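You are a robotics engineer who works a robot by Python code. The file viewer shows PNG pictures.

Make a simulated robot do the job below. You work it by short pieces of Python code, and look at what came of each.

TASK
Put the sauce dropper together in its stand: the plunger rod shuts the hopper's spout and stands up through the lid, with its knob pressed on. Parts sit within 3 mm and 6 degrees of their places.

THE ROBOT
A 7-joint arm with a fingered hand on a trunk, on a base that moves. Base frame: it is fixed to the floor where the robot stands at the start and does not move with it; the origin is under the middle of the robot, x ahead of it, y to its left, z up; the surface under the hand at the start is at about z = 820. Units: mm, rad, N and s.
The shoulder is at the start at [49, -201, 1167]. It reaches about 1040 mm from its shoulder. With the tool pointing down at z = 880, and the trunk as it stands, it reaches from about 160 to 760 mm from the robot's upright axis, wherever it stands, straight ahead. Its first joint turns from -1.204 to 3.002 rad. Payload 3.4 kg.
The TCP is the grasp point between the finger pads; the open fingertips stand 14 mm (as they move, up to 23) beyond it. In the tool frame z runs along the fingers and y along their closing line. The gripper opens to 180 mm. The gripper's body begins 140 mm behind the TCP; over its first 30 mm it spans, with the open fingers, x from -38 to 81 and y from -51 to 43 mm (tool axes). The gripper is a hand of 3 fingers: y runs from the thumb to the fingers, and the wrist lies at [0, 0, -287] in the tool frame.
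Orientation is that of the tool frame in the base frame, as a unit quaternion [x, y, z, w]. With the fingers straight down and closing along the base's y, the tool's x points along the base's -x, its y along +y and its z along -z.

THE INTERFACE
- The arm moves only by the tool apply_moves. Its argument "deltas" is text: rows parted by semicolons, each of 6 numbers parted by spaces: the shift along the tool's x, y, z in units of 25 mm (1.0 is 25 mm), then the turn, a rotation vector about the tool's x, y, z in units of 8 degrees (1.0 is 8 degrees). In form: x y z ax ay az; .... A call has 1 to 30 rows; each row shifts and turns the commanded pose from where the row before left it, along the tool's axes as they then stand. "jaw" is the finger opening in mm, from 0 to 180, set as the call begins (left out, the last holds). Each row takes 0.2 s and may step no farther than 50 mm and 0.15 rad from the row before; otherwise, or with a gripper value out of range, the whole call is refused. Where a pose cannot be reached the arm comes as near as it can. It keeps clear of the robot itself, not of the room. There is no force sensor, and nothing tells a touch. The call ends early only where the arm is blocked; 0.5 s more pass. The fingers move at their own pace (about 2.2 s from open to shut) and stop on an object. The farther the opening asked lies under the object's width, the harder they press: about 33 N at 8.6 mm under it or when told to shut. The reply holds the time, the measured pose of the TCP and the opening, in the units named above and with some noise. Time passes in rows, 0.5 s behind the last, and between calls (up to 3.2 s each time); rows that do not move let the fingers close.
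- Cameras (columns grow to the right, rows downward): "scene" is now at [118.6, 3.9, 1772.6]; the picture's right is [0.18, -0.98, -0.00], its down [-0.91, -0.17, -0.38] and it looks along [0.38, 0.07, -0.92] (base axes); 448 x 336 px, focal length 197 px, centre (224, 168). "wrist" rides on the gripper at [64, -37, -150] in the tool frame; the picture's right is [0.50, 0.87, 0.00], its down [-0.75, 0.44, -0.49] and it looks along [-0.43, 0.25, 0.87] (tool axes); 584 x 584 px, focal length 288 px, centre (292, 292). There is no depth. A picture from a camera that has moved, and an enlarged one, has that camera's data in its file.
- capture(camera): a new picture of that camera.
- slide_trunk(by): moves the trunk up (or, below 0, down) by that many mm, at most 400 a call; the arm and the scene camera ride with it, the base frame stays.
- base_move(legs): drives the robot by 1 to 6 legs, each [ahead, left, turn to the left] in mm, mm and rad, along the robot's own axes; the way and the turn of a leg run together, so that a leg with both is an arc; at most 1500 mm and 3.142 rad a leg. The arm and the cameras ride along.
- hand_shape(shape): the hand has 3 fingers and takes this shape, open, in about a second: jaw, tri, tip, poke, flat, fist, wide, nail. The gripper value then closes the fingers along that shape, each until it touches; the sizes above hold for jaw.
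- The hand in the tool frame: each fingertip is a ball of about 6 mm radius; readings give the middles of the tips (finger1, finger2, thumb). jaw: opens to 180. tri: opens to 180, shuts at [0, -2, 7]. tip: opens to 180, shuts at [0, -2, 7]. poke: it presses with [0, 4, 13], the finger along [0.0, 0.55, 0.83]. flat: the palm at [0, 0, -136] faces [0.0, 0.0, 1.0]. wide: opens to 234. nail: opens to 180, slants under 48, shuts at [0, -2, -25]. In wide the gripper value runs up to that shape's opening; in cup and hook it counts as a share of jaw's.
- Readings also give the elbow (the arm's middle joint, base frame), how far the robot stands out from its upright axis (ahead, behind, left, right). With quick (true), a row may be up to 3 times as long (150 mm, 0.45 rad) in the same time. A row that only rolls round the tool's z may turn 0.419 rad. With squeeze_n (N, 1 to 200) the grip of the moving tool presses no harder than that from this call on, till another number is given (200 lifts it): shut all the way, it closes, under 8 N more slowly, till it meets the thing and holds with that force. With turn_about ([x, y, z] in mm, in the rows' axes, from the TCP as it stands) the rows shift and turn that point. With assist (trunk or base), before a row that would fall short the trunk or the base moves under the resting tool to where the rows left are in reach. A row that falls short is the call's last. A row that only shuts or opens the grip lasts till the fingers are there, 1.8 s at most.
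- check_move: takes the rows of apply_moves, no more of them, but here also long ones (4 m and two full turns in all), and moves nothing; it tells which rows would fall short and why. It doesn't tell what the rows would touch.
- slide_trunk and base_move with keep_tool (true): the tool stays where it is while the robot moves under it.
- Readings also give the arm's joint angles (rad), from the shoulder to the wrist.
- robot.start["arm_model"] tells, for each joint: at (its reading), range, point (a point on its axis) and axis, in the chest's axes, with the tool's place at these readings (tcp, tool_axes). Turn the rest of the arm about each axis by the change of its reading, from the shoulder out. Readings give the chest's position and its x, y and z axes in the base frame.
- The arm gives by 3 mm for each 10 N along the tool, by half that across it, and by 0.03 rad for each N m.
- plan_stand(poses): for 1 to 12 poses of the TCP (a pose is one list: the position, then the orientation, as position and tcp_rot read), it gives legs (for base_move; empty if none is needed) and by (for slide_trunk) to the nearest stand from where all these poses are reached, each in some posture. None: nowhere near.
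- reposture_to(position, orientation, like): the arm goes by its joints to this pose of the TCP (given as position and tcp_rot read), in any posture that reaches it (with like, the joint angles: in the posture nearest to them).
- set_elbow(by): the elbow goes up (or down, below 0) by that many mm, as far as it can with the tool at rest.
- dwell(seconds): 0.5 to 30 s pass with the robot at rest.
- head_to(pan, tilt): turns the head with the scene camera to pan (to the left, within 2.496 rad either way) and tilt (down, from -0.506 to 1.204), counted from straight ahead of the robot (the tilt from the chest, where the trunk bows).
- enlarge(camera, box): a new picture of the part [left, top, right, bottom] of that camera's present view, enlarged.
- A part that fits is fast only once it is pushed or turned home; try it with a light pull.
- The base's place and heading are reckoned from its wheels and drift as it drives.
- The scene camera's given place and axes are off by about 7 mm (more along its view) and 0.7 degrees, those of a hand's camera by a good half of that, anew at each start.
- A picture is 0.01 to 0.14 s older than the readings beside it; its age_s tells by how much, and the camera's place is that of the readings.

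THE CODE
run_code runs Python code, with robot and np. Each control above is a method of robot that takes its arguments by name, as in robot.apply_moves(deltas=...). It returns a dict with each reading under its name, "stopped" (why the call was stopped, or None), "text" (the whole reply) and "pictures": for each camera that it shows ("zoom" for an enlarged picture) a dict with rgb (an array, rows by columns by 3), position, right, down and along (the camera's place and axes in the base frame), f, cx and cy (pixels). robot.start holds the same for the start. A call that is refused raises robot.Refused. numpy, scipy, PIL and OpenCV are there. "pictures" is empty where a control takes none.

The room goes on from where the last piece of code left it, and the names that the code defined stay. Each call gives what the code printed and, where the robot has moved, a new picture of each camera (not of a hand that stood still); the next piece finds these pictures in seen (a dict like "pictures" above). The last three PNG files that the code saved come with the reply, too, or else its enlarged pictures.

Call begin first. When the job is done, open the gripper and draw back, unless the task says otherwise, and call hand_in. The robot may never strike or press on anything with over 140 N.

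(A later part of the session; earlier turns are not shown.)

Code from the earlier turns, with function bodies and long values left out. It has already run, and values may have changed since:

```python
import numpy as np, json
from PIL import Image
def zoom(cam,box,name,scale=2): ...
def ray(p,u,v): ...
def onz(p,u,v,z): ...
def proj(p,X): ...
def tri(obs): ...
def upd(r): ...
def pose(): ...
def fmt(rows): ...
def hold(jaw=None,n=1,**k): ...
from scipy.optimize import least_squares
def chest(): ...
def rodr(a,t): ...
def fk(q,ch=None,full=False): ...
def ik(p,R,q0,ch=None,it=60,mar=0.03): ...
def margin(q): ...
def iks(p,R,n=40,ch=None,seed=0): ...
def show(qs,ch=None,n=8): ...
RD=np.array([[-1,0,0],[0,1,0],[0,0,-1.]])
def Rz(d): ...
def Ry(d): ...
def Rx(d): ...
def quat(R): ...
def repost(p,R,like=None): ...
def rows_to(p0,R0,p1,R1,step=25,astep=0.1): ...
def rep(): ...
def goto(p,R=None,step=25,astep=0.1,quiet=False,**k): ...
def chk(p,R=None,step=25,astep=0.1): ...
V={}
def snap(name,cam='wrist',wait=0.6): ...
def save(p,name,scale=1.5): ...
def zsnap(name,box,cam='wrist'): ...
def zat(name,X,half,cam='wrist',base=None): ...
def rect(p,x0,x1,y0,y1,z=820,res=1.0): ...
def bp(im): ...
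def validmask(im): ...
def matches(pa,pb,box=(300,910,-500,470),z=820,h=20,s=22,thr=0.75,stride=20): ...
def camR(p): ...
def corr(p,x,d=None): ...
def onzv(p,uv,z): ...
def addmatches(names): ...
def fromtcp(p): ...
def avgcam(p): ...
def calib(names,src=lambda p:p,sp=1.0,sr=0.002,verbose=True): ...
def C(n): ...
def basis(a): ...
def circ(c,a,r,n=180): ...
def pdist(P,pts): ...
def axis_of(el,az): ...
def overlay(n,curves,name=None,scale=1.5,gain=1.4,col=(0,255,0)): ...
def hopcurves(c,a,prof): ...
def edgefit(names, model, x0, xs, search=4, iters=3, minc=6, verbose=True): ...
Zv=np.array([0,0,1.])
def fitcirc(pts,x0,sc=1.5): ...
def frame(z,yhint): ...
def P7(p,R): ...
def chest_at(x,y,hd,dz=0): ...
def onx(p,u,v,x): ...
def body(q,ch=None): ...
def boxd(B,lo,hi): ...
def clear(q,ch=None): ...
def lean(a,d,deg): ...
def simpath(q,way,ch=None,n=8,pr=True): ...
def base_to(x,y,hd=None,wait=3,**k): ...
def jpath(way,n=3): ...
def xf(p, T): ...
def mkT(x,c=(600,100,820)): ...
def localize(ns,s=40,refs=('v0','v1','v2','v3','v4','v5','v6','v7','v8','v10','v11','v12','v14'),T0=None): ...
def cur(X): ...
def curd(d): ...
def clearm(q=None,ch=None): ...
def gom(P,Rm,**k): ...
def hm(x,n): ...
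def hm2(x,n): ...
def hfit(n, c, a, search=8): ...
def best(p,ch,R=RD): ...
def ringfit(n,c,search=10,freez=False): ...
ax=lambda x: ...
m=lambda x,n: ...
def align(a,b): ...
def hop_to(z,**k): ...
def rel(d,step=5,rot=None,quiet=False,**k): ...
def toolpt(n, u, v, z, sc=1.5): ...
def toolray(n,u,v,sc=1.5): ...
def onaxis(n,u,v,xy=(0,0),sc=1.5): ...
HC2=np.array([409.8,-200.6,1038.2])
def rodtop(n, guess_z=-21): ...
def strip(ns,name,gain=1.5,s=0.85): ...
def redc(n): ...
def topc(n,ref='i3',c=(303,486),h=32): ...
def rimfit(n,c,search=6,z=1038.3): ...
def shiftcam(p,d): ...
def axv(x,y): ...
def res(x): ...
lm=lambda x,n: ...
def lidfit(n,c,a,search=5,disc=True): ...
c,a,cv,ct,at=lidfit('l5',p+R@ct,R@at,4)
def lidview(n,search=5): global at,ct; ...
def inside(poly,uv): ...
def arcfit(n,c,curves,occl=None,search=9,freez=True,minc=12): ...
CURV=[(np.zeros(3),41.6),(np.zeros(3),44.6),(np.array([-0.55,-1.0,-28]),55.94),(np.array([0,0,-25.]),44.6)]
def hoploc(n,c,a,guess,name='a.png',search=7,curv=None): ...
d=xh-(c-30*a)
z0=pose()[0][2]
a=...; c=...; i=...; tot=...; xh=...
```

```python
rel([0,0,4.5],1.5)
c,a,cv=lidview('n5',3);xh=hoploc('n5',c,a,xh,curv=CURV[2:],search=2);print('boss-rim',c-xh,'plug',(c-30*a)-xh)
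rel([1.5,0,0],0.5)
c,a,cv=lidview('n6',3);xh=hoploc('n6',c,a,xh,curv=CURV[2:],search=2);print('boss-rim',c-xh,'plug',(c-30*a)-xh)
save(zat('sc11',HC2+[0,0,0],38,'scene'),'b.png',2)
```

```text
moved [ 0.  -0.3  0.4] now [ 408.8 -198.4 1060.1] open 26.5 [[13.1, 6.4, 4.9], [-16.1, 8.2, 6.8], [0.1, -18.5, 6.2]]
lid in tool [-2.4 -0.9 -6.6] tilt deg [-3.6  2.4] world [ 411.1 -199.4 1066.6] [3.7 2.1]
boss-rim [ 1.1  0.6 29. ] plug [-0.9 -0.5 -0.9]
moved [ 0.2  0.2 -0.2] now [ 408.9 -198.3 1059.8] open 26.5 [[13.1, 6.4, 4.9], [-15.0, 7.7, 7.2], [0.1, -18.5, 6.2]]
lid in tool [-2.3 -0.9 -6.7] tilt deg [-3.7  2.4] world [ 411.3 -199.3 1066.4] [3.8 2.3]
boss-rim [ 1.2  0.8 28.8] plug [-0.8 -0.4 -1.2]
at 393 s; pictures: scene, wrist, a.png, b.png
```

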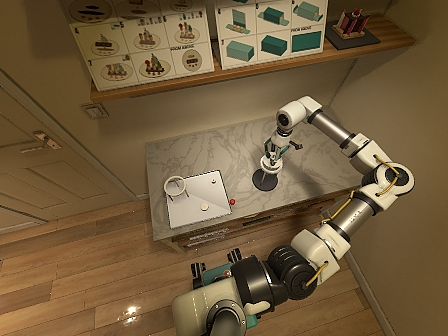

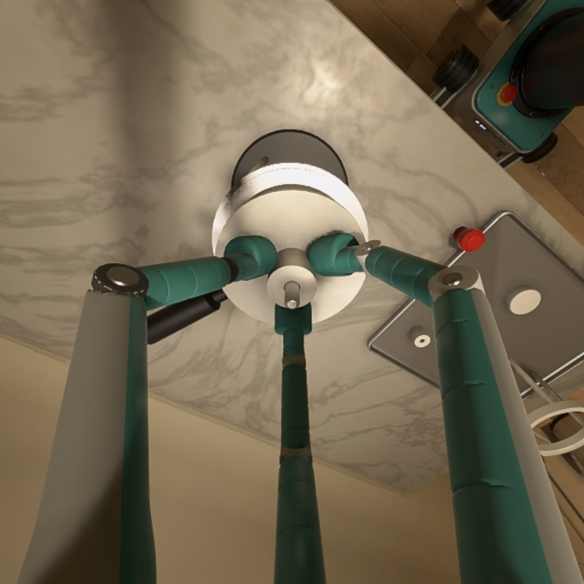

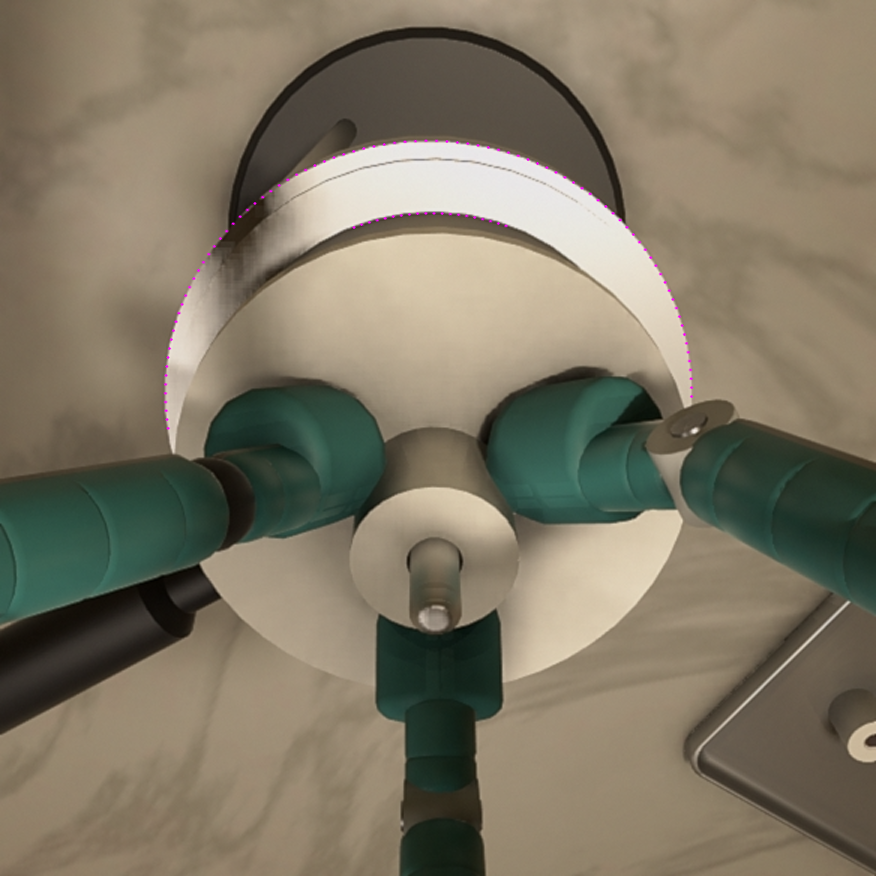

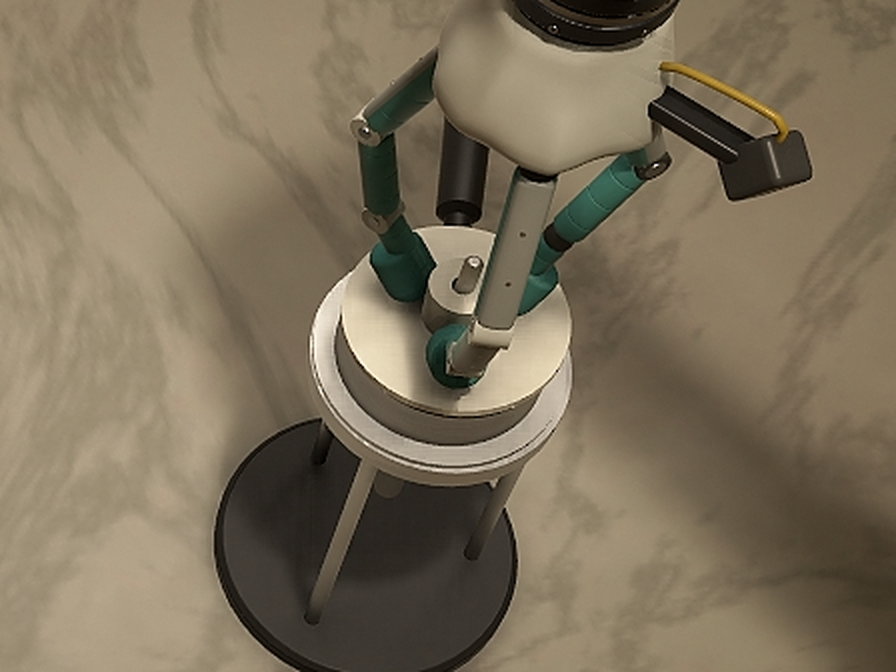

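```python
def relabout(d,rot,about,step=1.5):
    p,R=pose();d2=np.array(d,float)+(rot@(p-about)-(p-about))
    rows=rows_to(p,R,p+d2,rot@R,step,0.015);r=upd(robot.apply_moves(deltas=fmt(rows)));print('moved',pose()[0]-p,'asked',d2)
rel([-1,0,7],1.5)
c,a,cv=lidview('n7',3);xh=hoploc('n7',c,a,xh,curv=CURV[2:],search=2);print('boss-rim',c-xh,'plug',(c-30*a)-xh)
relabout([0,0,2],align(a,Zv),c-15*a)
c,a,cv=lidview('n8',3);xh=hoploc('n8',c,a,xh,curv=CURV[2:],search=2);print('boss-rim',c-xh,'plug',(c-30*a)-xh)
save(zat('sc12',HC2+[0,0,0],38,'scene'),'b.png',2)
```

```text
moved [ 0.7 -2.   6.9] now [ 409.7 -200.3 1066.7] open 26.1 [[14.0, 6.6, 6.0], [-14.3, 7.6, 6.1], [0.1, -18.5, 6.2]]
lid in tool [-0.8 -1.1 -6.2] tilt deg [-0.9  1.3] world [ 410.4 -201.3 1072.8] [0.9 1.1]
boss-rim [ 1.6 -0.2 35.4] plug [ 1.1 -0.7  5.4]
moved [0.  0.4 1.3] asked [-0.1 -0.2  2. ]
lid in tool [-0.2 -2.  -5.9] tilt deg [1.  0.4] world [ 409.4 -201.9 1073.9] [-1.7 -1.1]
boss-rim [ 0.4 -1.2 36.3] plug [ 1.2 -0.7  6.3]
at 398 s; pictures: scene, wrist, a.png, b.png
```

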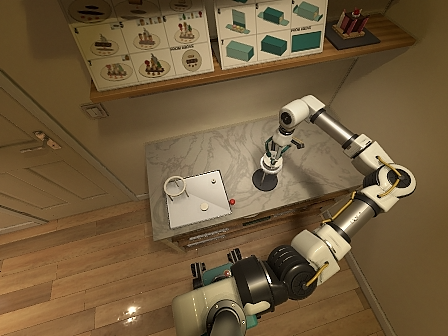

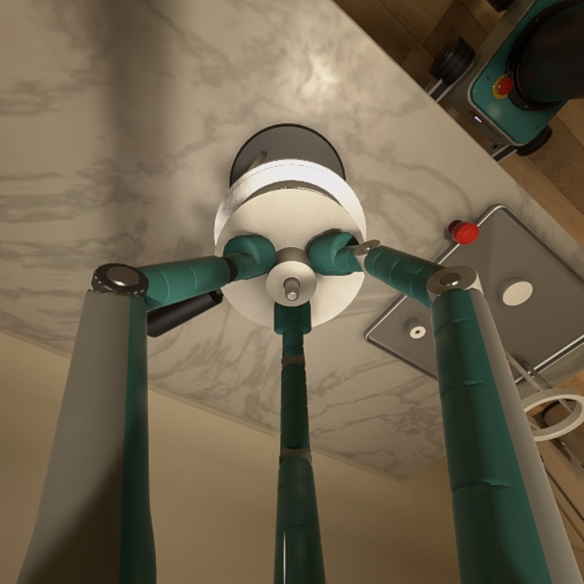

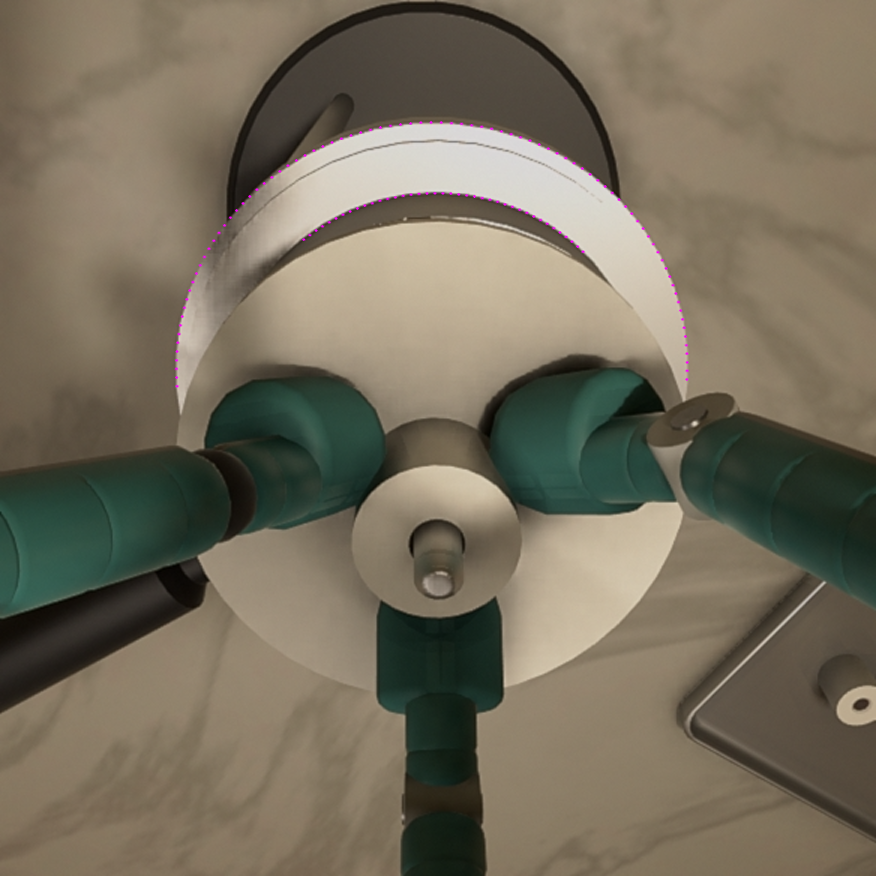

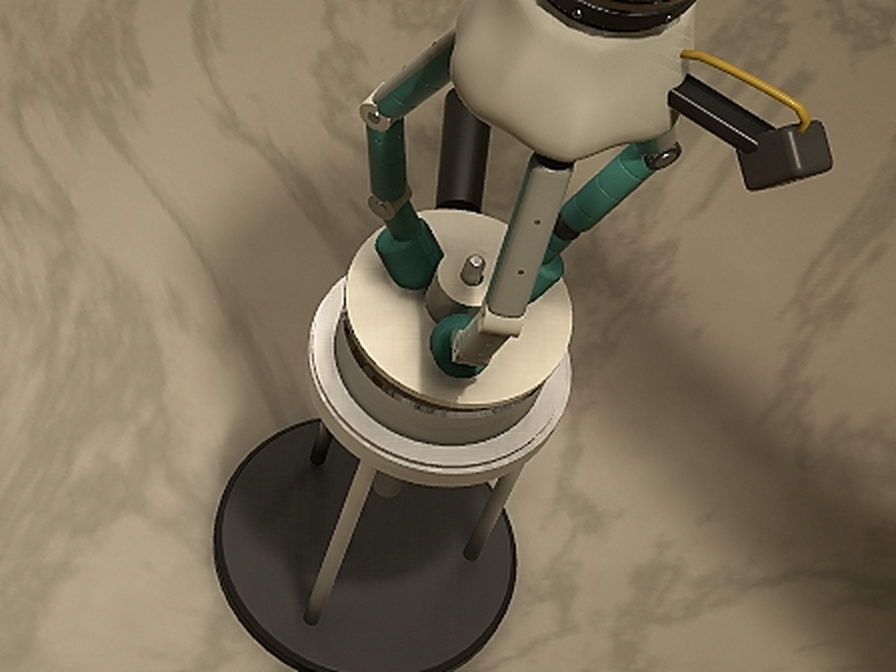

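```python
for k in range(3):
    e=(xh+[0.45,0.2,0])-(c-30*a)
    if k and np.linalg.norm(e[:2])<0.4 and np.linalg.norm(np.degrees(a[:2]))<0.7: break
    relabout([e[0],e[1],34.5-(c-xh)[2]],align(a,Zv),c-30*a)
    n='o%d'%k;c,a,cv=lidview(n,3);xh=hoploc(n,c,a,xh,curv=CURV[2:],search=2);print('boss-rim',c-xh,'plug',(c-30*a)-xh)
```

```text
moved [ 0.9  0.7 -2.5] asked [-0.1  1.3 -1.8]
lid in tool [ 0.2 -1.3 -5.7] tilt deg [0.6 0.1] world [ 410.1 -200.5 1071.5] [ 0.2 -0.4]
boss-rim [ 0.1  0.1 33.8] plug [-0.   0.2  3.8]
moved [-1.2  0.4  0.5] asked [0.4 0.1 0.7]
lid in tool [ 0.2 -1.3 -5.9] tilt deg [0.6 0.6] world [ 408.7 -200.1 1072.1] [-0.   0.7]
boss-rim [ 0.3  0.3 34.6] plug [ 0.3 -0.1  4.6]
moved [0.4 0.3 0.4] asked [ 0.1  0.  -0.1]
lid in tool [-1.2 -1.7 -5.9] tilt deg [0.6 0.5] world [ 410.5 -200.2 1072.4] [0.3 0. ]
boss-rim [ 0.8  0.5 35.1] plug [0.6 0.5 5.1]
at 404 s; pictures: scene, wrist, a.png
```

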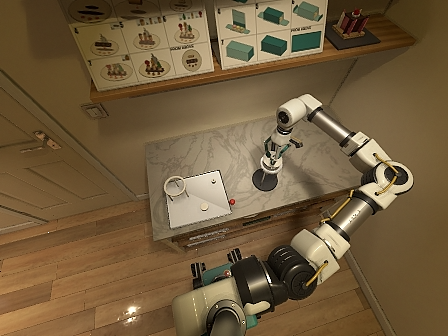

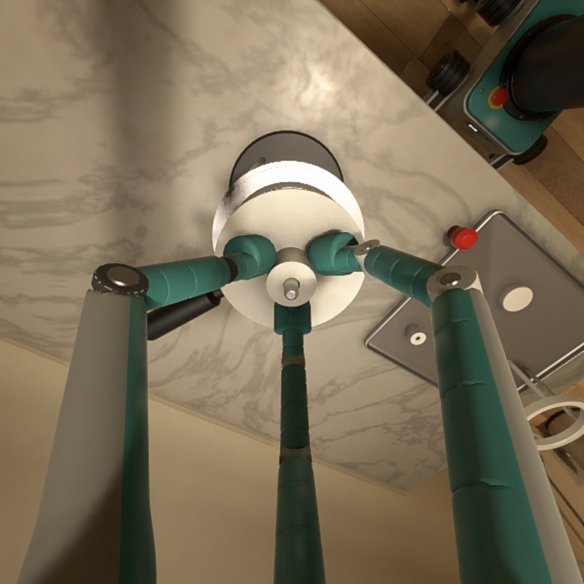

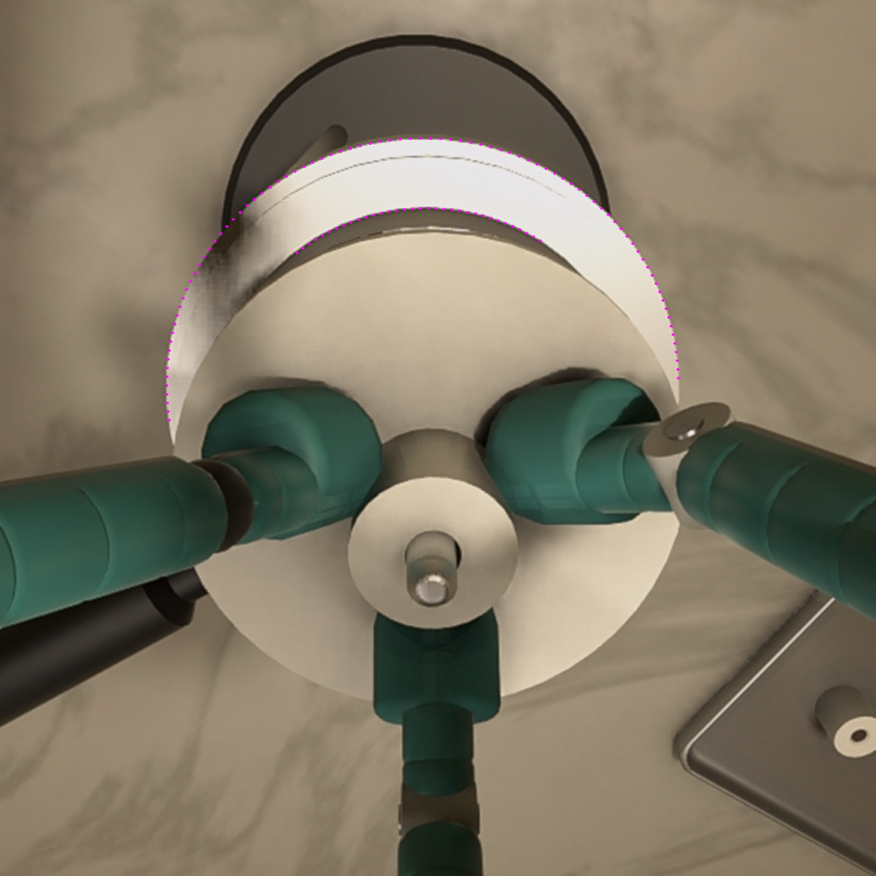

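```python
for i,dz in enumerate([2.5,2,2,2,2]):
    rel([0,0,-dz],1,quiet=True)
    n='p%d'%i;c,a,cv=lidview(n,3);xh=hoploc(n,c,a,xh,curv=CURV[2:],search=2);print('   boss-rim',c-xh,'plug',(c-30*a)-xh)
    if np.linalg.norm(np.degrees(a[:2]))>1.6: print('tips');break
save(zat('sc13',HC2+[0,0,0],38,'scene'),'b.png',2)
```

```text
lid in tool [-0.6 -1.4 -5.8] tilt deg [0.6 0.3] world [ 410.2 -199.8 1070.3] [ 0.3 -0.2]
   boss-rim [ 1.   0.6 32.8] plug [0.8 0.7 2.8]
lid in tool [-0.8 -1.3 -6.2] tilt deg [ 1.1 -0.7] world [ 410.4 -199.5 1070.1] [-0.2 -1.2]
   boss-rim [ 0.3  0.8 31.4] plug [0.5 1.4 1.5]
lid in tool [-0.9 -2.6 -6.6] tilt deg [ 1.4 -2.5] world [ 409.1 -200.  1068.2] [-0.6 -3.1]
   boss-rim [ 0.1 -0.1 30.3] plug [0.4 1.5 0.4]
tips
at 410 s; pictures: scene, wrist, a.png, b.png
```

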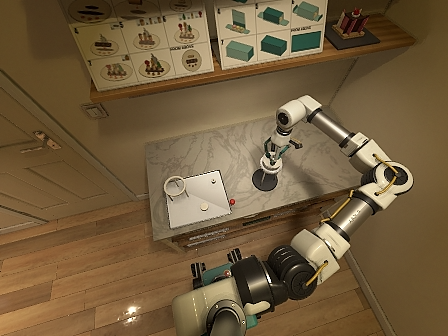

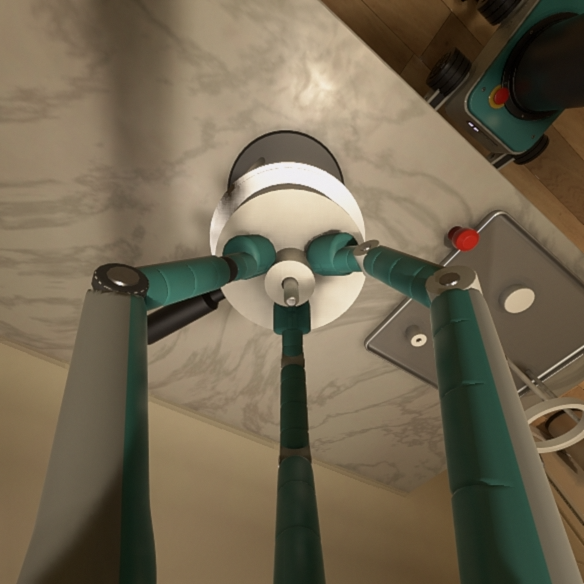

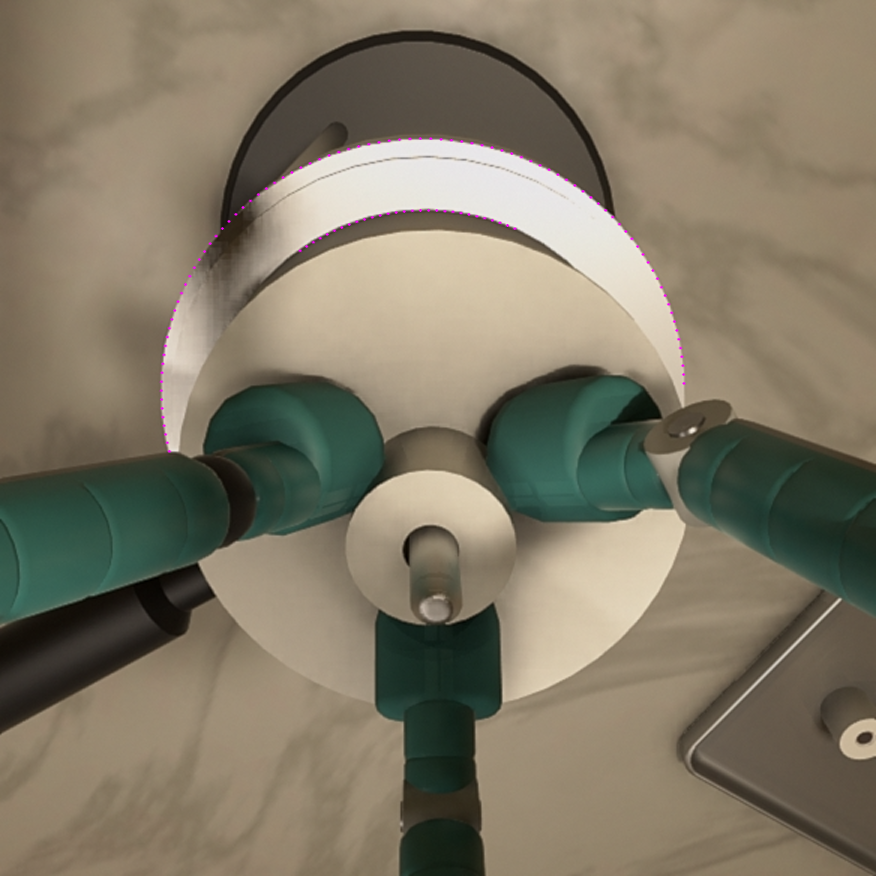

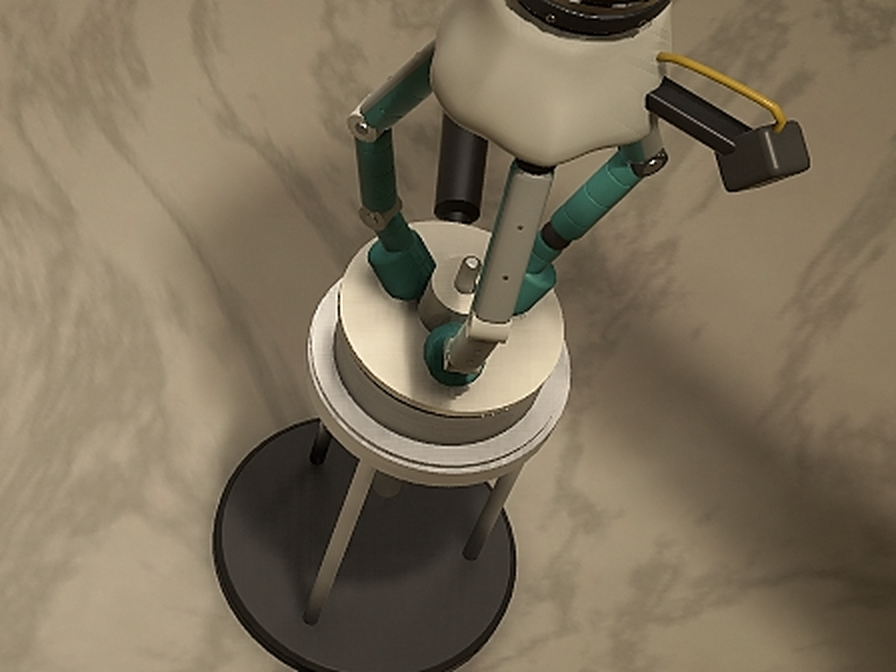

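```python
for i in range(4):
    d=a[:2]/np.linalg.norm(a[:2]);rel([d[0]*1.0,d[1]*1.0,0],0.5,quiet=True)
    n='q%d'%i;c,a,cv=lidview(n,3);xh=hoploc(n,c,a,xh,curv=CURV[2:],search=2);print('   boss-rim',c-xh,'plug',(c-30*a)-xh)
    if np.linalg.norm(np.degrees(a[:2]))<1.5: print('level');break
```

```text
lid in tool [-0.6 -2.5 -6.4] tilt deg [ 1.7 -3.5] world [ 409.9 -201.1 1067.3] [-0.9 -4.1]
   boss-rim [ 0.  -1.1 29.6] plug [ 0.5  1.1 -0.3]
lid in tool [-1.6 -1.4 -6.9] tilt deg [-0.7  0.3] world [ 410.1 -200.8 1065.7] [ 1.6 -0.2]
   boss-rim [ 1.2 -1.  27.9] plug [ 0.4 -0.9 -2. ]
lid in tool [-1.2 -1.8 -5.4] tilt deg [-1.3  0.5] world [ 411.4 -200.8 1065.6] [ 2.2 -0.1]
   boss-rim [ 2.  -0.9 28.2] plug [ 0.8 -0.9 -1.7]
lid in tool [-1.6 -1.8 -6.1] tilt deg [-0.8  0.5] world [ 412.2 -202.2 1065.2] [ 1.7 -0. ]
   boss-rim [ 2.8 -1.  27.7] plug [ 1.9 -1.  -2.3]
at 418 s; pictures: scene, wrist, a.png
```

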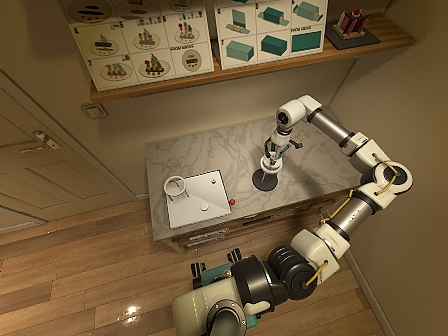

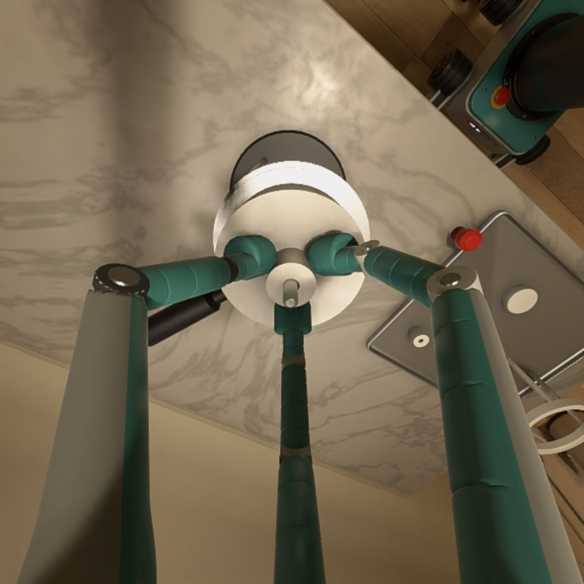

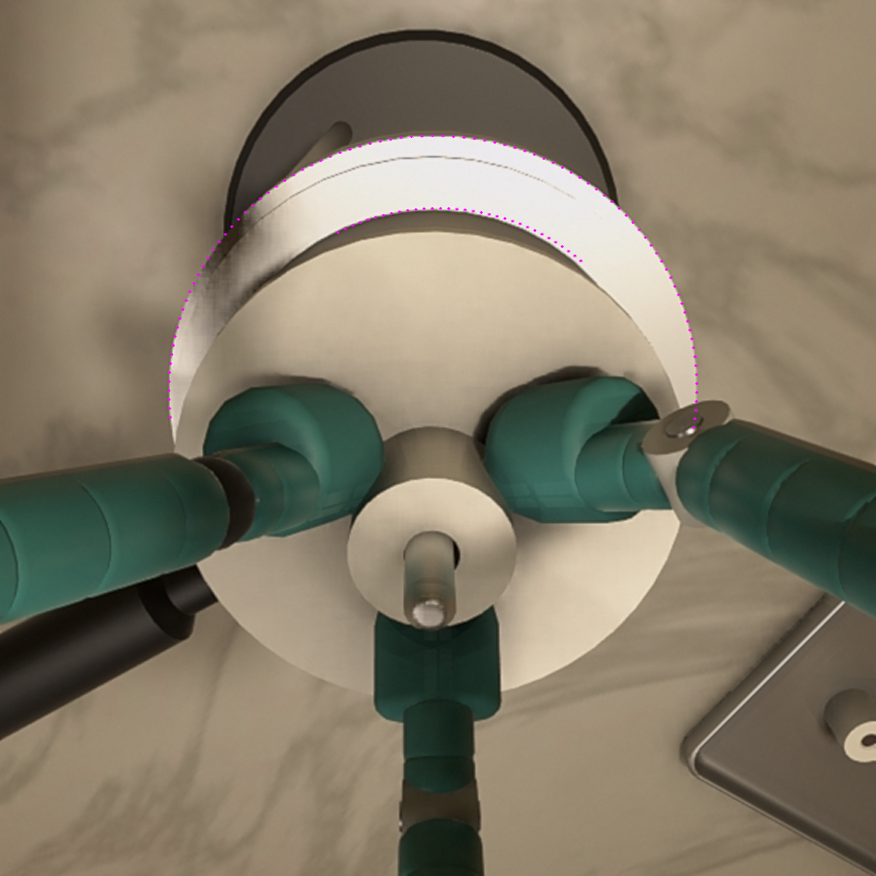

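```python
rel([-2.4,0.1,0],0.8,quiet=True)
def ringonly(n,c,a,guess):
    occ=[circ(c-22*a,a,48.5),circ(c-26*a,a,48.5)]
    x,cv=arcfit(n,guess,[(np.zeros(3),55.94)],occ,search=5,freez=False,minc=25);return x,cv
RG_=np.array([408.9,-201.3,1010.3])
z0=pose()[0][2];tot=0
for i,dz in enumerate([0,2,2,2,2]):
    if dz: rel([0,0,-dz],1,quiet=True)
    tot+=dz
    n='u%d'%i;c,a,cv=lidview(n,3);xr,cv2_=ringonly(n,c,a,RG_);print('   boss-ring',c-xr,'plug',(c-30*a)-xr,'lag %.1f'%(pose()[0][2]-(z0-tot)))
overlay(n,cv+cv2_,'a.png',gain=1)
save(zat('sc14',HC2+[0,0,0],38,'scene'),'b.png',2)
```

```text
lid in tool [-1.4 -2.1 -5.1] tilt deg [-0.7  0.6] world [ 409.5 -201.2 1065.8] [ 1.7 -0. ]
   boss-ring [ 0.7  0.5 55.5] plug [-0.2  0.5 25.5] lag 0.0
lid in tool [-1.  -1.3 -6.9] tilt deg [-0.6  0.6] world [ 410.4 -201.  1064.3] [1.5 0.1]
   boss-ring [ 1.2  0.6 54. ] plug [ 0.4  0.6 24. ] lag -1.3
lid in tool [-0.3 -0.8 -6.6] tilt deg [0.8 0.5] world [ 409.4 -201.6 1062.7] [ 0.  -0.1]
   boss-ring [ 0.6 -0.1 52.4] plug [ 0.6 -0.1 22.4] lag -0.7
lid in tool [-1.3 -0.5 -6.7] tilt deg [0.8 0.6] world [ 409.8 -201.4 1063.3] [ 0.  -0.1]
   boss-ring [ 0.7 -0.2 53. ] plug [ 0.7 -0.1 23. ] lag 1.8
lid in tool [-1.5 -0.7 -7. ] tilt deg [0.7 0.6] world [ 409.7 -201.4 1063.3] [ 0. -0.]
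   boss-ring [ 0.6 -0.1 53. ] plug [ 0.6 -0.1 23. ] lag 3.5
at 429 s; pictures: scene, wrist, a.png, b.png
```

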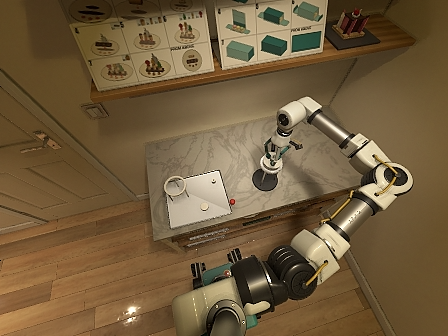

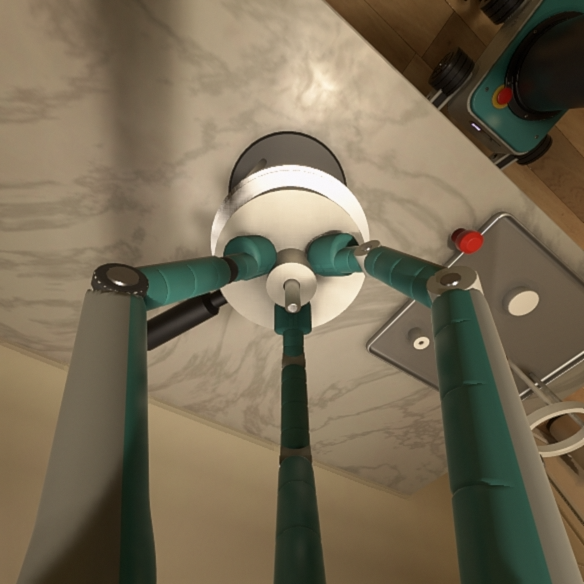

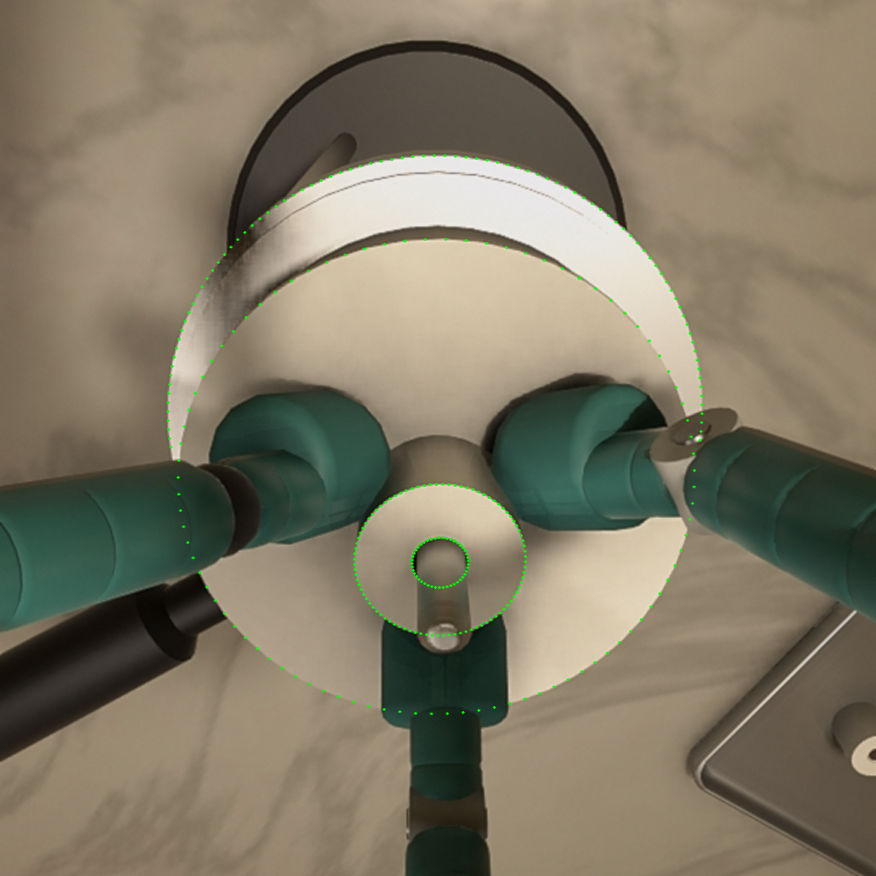

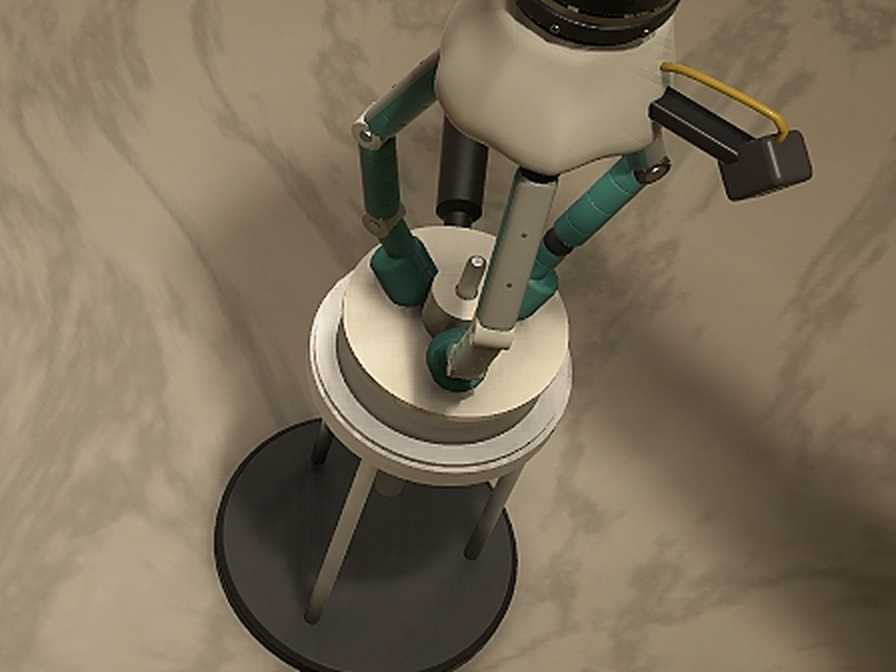

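```python
rel([0,0,-2.5],1,quiet=True)
c,a,cv=lidview('u5',3);xr,_=ringonly('u5',c,a,RG_);print('boss-ring',c-xr)
rel([0,0,5.5],1.5)
r=hold(34,n=3);r=hold(60,n=2)
rel([0,0,60],12)
snap('w30',wait=1);zat('t1',HC2+[0,0,20],110)
c,a,cv,_,_=lidfit('t1',np.array([409.7,-201.4,1063.3]),Zv,5);LC1=c
save(V['t1'],'a.png')
goto(np.r_[HC2[:2],1120],Rz(100)@RD,quiet=True)
snap('w31',wait=1);zat('t2',HC2+[0,0,20],110)
c,a,cv,_,_=lidfit('t2',np.array([409.7,-201.4,1063.3]),Zv,5);LC2=c
save(V['t2'],'b.png')
```

```text
lid in tool [-1.2 -0.7 -7.5] tilt deg [0.6 0.6] world [ 409.7 -201.3 1061.9] [-0.  0.]
boss-ring [ 0.6  0.  51.6]
moved [-0.1  0.2  2. ] now [ 408.3 -200.3 1056.4] open 25.9 [[12.7, 7.7, 6.7], [-14.4, 6.4, 6.7], [-0.6, -18.0, 5.7]]
moved [-1.  -0.9 60.2] now [ 407.4 -202.  1114.7] open 60.3 [[30.8, 18.1, 7.1], [-31.9, 17.4, 7.2], [0.3, -36.1, 7.2]]
lid in tool [-2.4 -0.8 51.6] tilt deg [0.9 0.6] world [ 409.1 -202.2 1063.1] [-0.   0.1]
lid in tool [ 3.1  1.3 58.4] tilt deg [-0.1 -0.2] world [ 410.2 -202.5 1062.1] [0.  0.1]
at 443 s; pictures: scene, wrist, a.png, b.png
```

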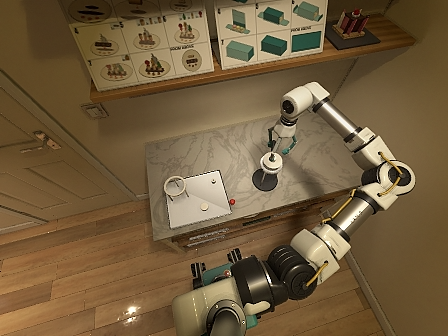

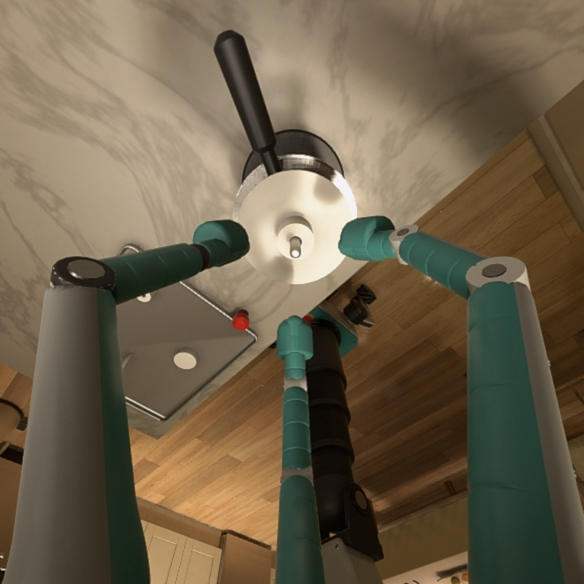

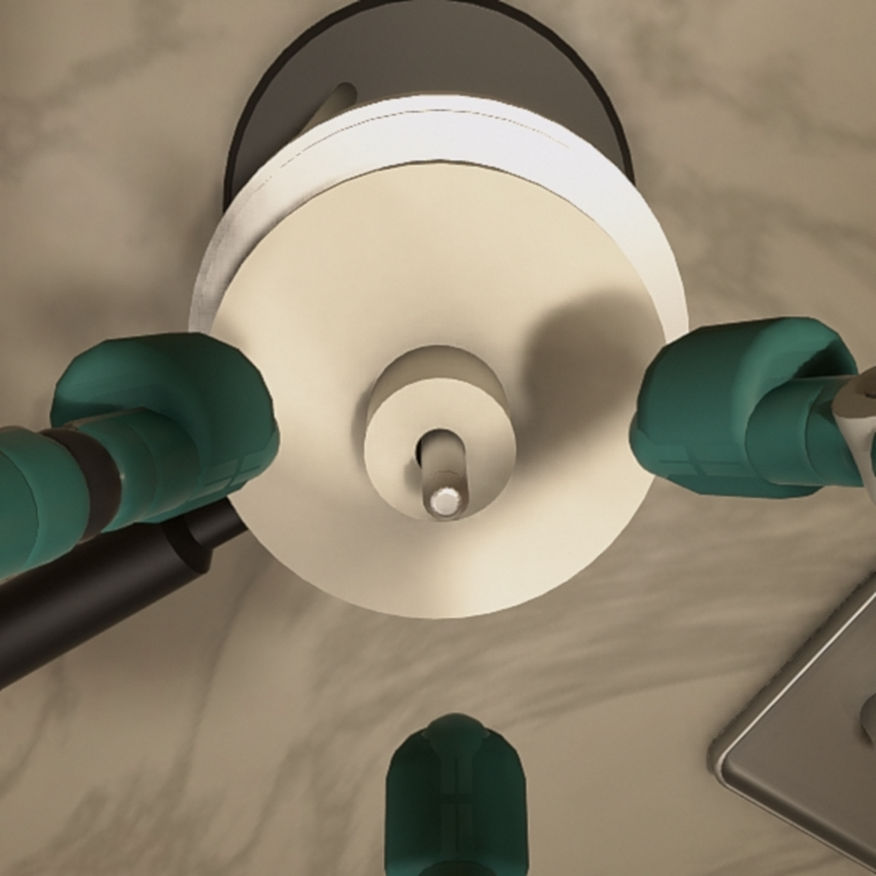

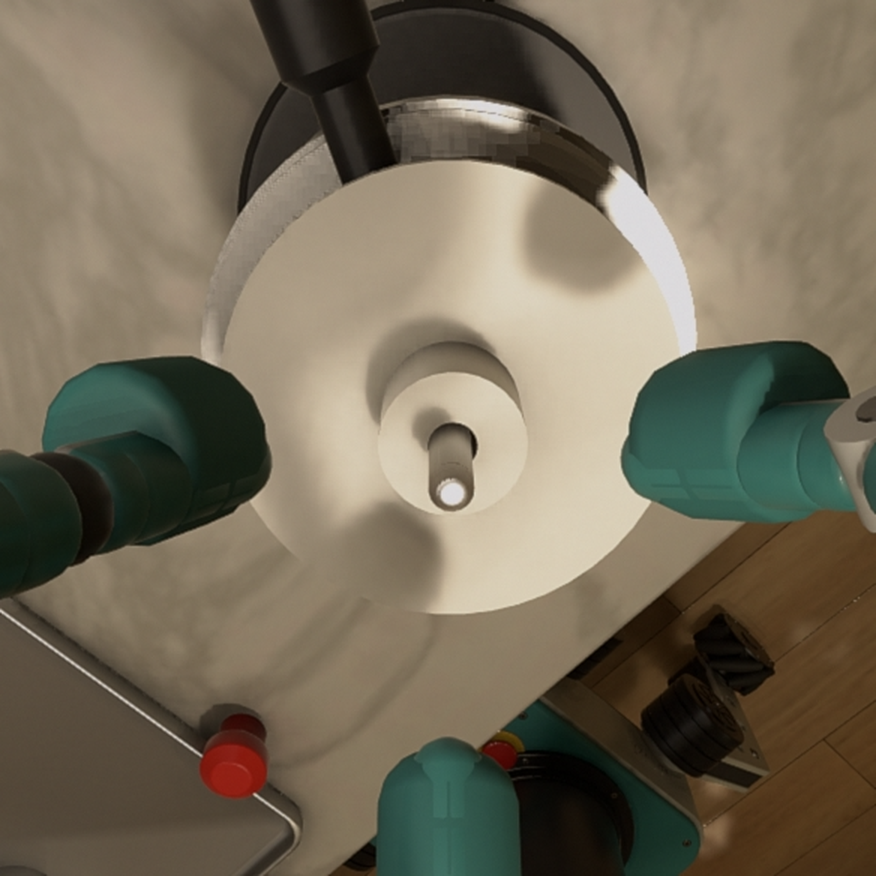

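```python
LC=np.array([409.6,-202.0,1063.0])
A=shiftcam(C('t1'),LC-LC1);B=shiftcam(C('t2'),LC-LC2)
RT3,e=tri([(A,446/1.5,501/1.5),(B,452/1.5,492/1.5)]);print(RT3,e,RT3-LC)
KT=cur([374.3,47.4,856.4]);print(KT)
goto((380,-80,1130),Rz(100)@RD,quiet=True)
goto((KT[0],KT[1],1100),Rz(100)@RD,quiet=True)
hold(75)
goto((KT[0],KT[1],915),Rz(100)@RD)
snap('w32',wait=1);save(zat('k1',KT-[0,0,12],55),'a.png')
goto((KT[0],KT[1],915),Rz(20)@RD)
snap('w33',wait=1);save(zat('k2',KT-[0,0,12],55),'b.png')
```

```text
[ 409.7 -201.3 1084.8] [array([-0.1, -0.1]), array([-0.1,  0.1])] [ 0.1  0.7 21.8]
[338.1  30.7 856.4]
err [ 0.6  1.3 -1. ] [-0.2 -0.  -0. ]
pos [338.7, 32.0, 914.0] rot [0.766, -0.643, 0.001, 0.001] open 75.2 q [1.878, 0.899, -2.11, 2.058, -1.564, 1.218, 0.902] elbow [207.4, -270.7, 1327.6] t 449.0
err [ 0.3  0.1 -0.6] [0.1 0.1 0. ]
pos [338.4, 30.8, 914.4] rot [-0.174, 0.985, 0.001, -0.001] open 75.2 q [1.859, 0.904, -2.103, 2.049, -1.571, 1.216, 2.286] elbow [205.8, -271.7, 1331.6] t 453.4
at 454 s; pictures: scene, wrist, a.png, b.png
```

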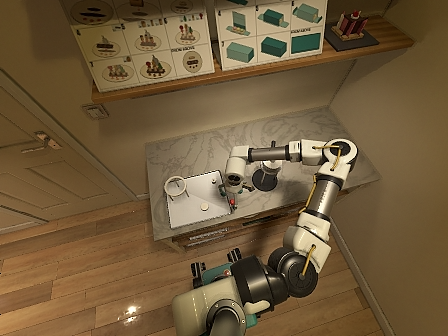

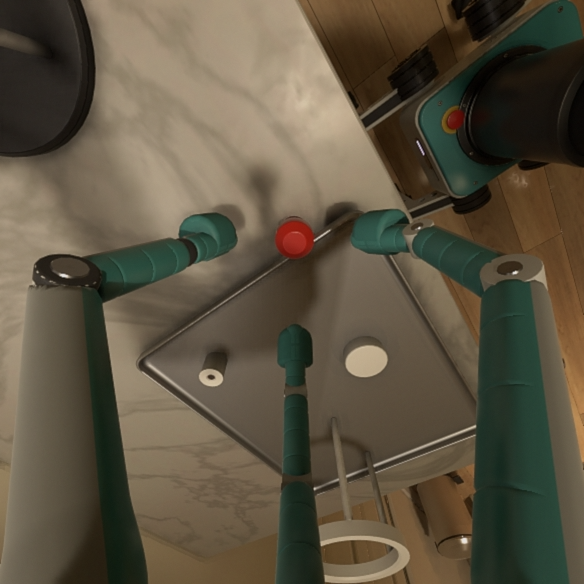

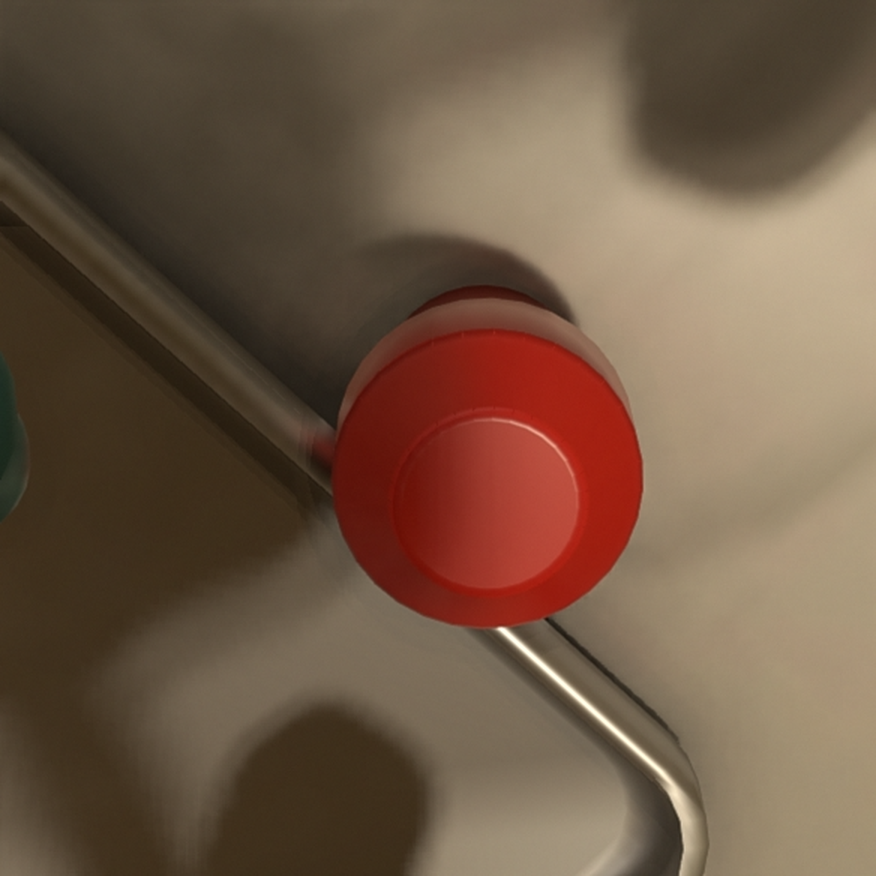

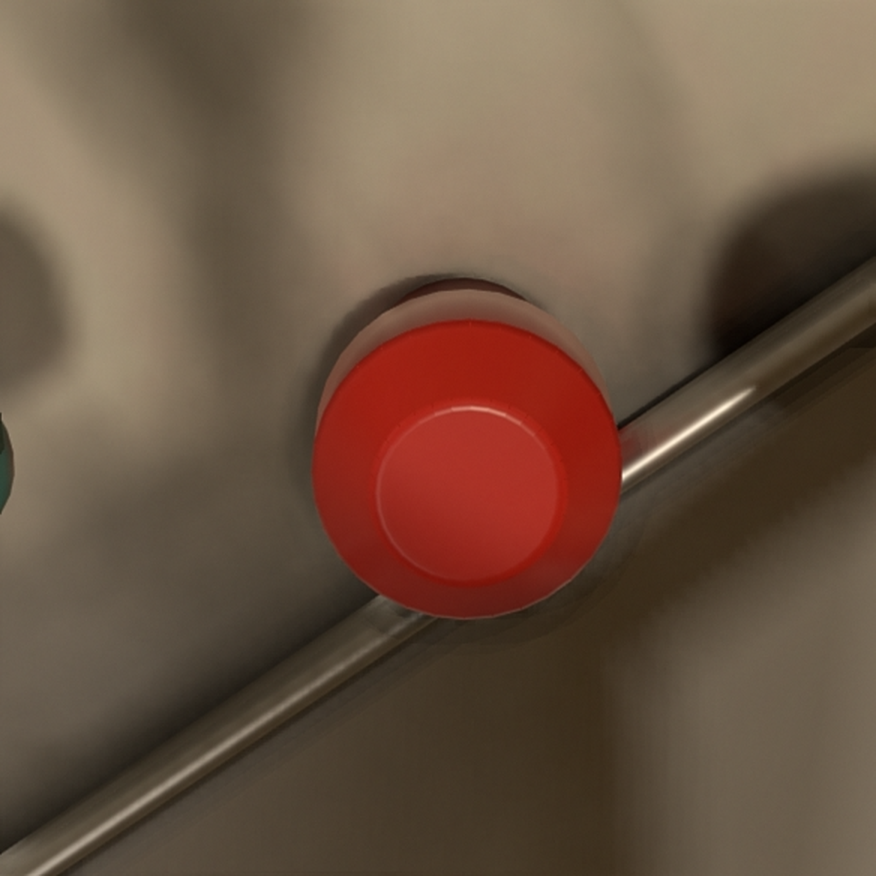

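```python
top={'k1':[(490,419),(398,503),(580,503),(488,591)],'k2':[(468,407),(376,493),(559,493),(468,582)]}
wide={'k1':[(488,330),(333,480),(643,475),(488,628)],'k2':[(468,321),(313,470),(622,468),(468,619)]}
low={'k1':[(488,297),(400,328),(580,330)],'k2':[(466,290),(380,322),(560,322)]}
base={'k1':[(482,286),(430,301),(530,298)],'k2':[(462,280),(420,292),(510,291)]}
def res(x):
    o=[]
    for i,n in enumerate(['k1','k2']):
        c=np.r_[x[2*i:2*i+2],856.4]
        for P,d,r in [(top,0,x[4]),(wide,x[5],x[6]),(low,x[7],x[8]),(base,36.2,x[9])]:
            o.append(pdist(proj(C(n),circ(c-d*Zv,Zv,r)),np.array(P[n])/1.5))
    return np.concatenate(o)
s=least_squares(res,[338,31,338,31,9,7,15,17,15,11]);kx=s.x;print(kx,s.fun)
prof=[(0,kx[4]),(kx[5],kx[6]),(kx[7],kx[8]),(36.2,kx[9])]
ims=[]
for n in ['k13','k14']:
    p=C(n);K0=np.array([374.3,47.4,856.4]);im=overlay(n,[circ(K0-d*Zv,Zv,r,60) for d,r in prof],scale=3,gain=2.2);u,v=(proj(p,K0-15*Zv)*3).astype(int);ims.append(im[v-350:v+350,u-350:u+350])
Image.fromarray(np.hstack(ims)).save('a.png')
```

```text
[335.9  30.  337.3  31.5   8.6   6.1  14.9  18.9  14.5  11. ] [-1.2  0.1 -0.5  0.   0.1 -0.1 -0.3  0.5  0.7 -1.   0.8  0.7  0.4  0.
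  0.9  1.3 -0.6 -0.1  0.4 -0.1 -0.4  0.1  0.2 -1.9  1.1  0.1 -1.3  0.1]
at 454 s; pictures: a.png
```

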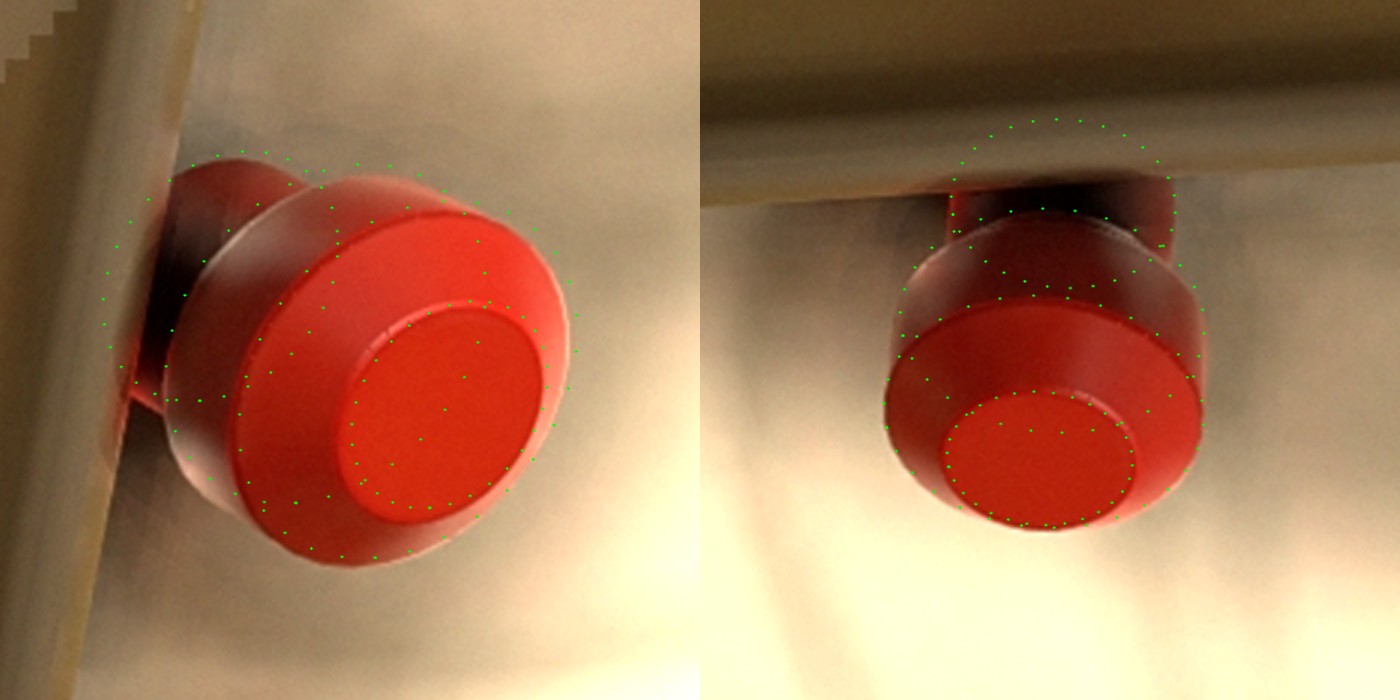

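```python
KPROF=[(0,8.6),(6.1,14.9)]
def knobfit(n,c,a,search=6,free_tilt=True,occ=None):
    e,f=basis(a);ax=lambda x:(a+e*x[3]+f*x[4])/np.linalg.norm(a+e*x[3]+f*x[4]) if free_tilt else a
    m=lambda x,n:[circ(x[:3]-d*ax(x),ax(x),r) for d,r in KPROF]
    x=edgefit([n],m,np.r_[c,0,0],[1,1,1,.02,.02],search=search,minc=5,iters=5,verbose=False)
    p=V[n];ct=p['tR'].T@(x[:3]-p['tp']);at=p['tR'].T@ax(x);print('knob in tool',ct,'tilt',np.degrees(at[:2]),'world',x[:3],np.degrees(ax(x)[:2]))
    return x[:3],ax(x),m(x,n),ct,at
KT2=np.array([336.9,31.0,856.4]);RK=Rz(20)@RD
hold(55)
goto(KT2+[0,0,20],RK,step=10,quiet=True)
goto(KT2-[0,0,5.5],RK,step=5)
snap('w34',wait=0.8);p,R=pose();save(zat('k3',p,65),'a.png')
```

```text
err [ 0.3  0.5 -0.7] [-0.2 -0.3 -0.4]
pos [337.2, 31.5, 850.2] rot [-0.17, 0.985, -0.002, 0.002] open 54.9 q [1.73, 0.867, -2.133, 2.009, -1.698, 1.124, 2.339] elbow [219.5, -264.4, 1297.9] t 458.8
at 460 s; pictures: scene, wrist, a.png
```

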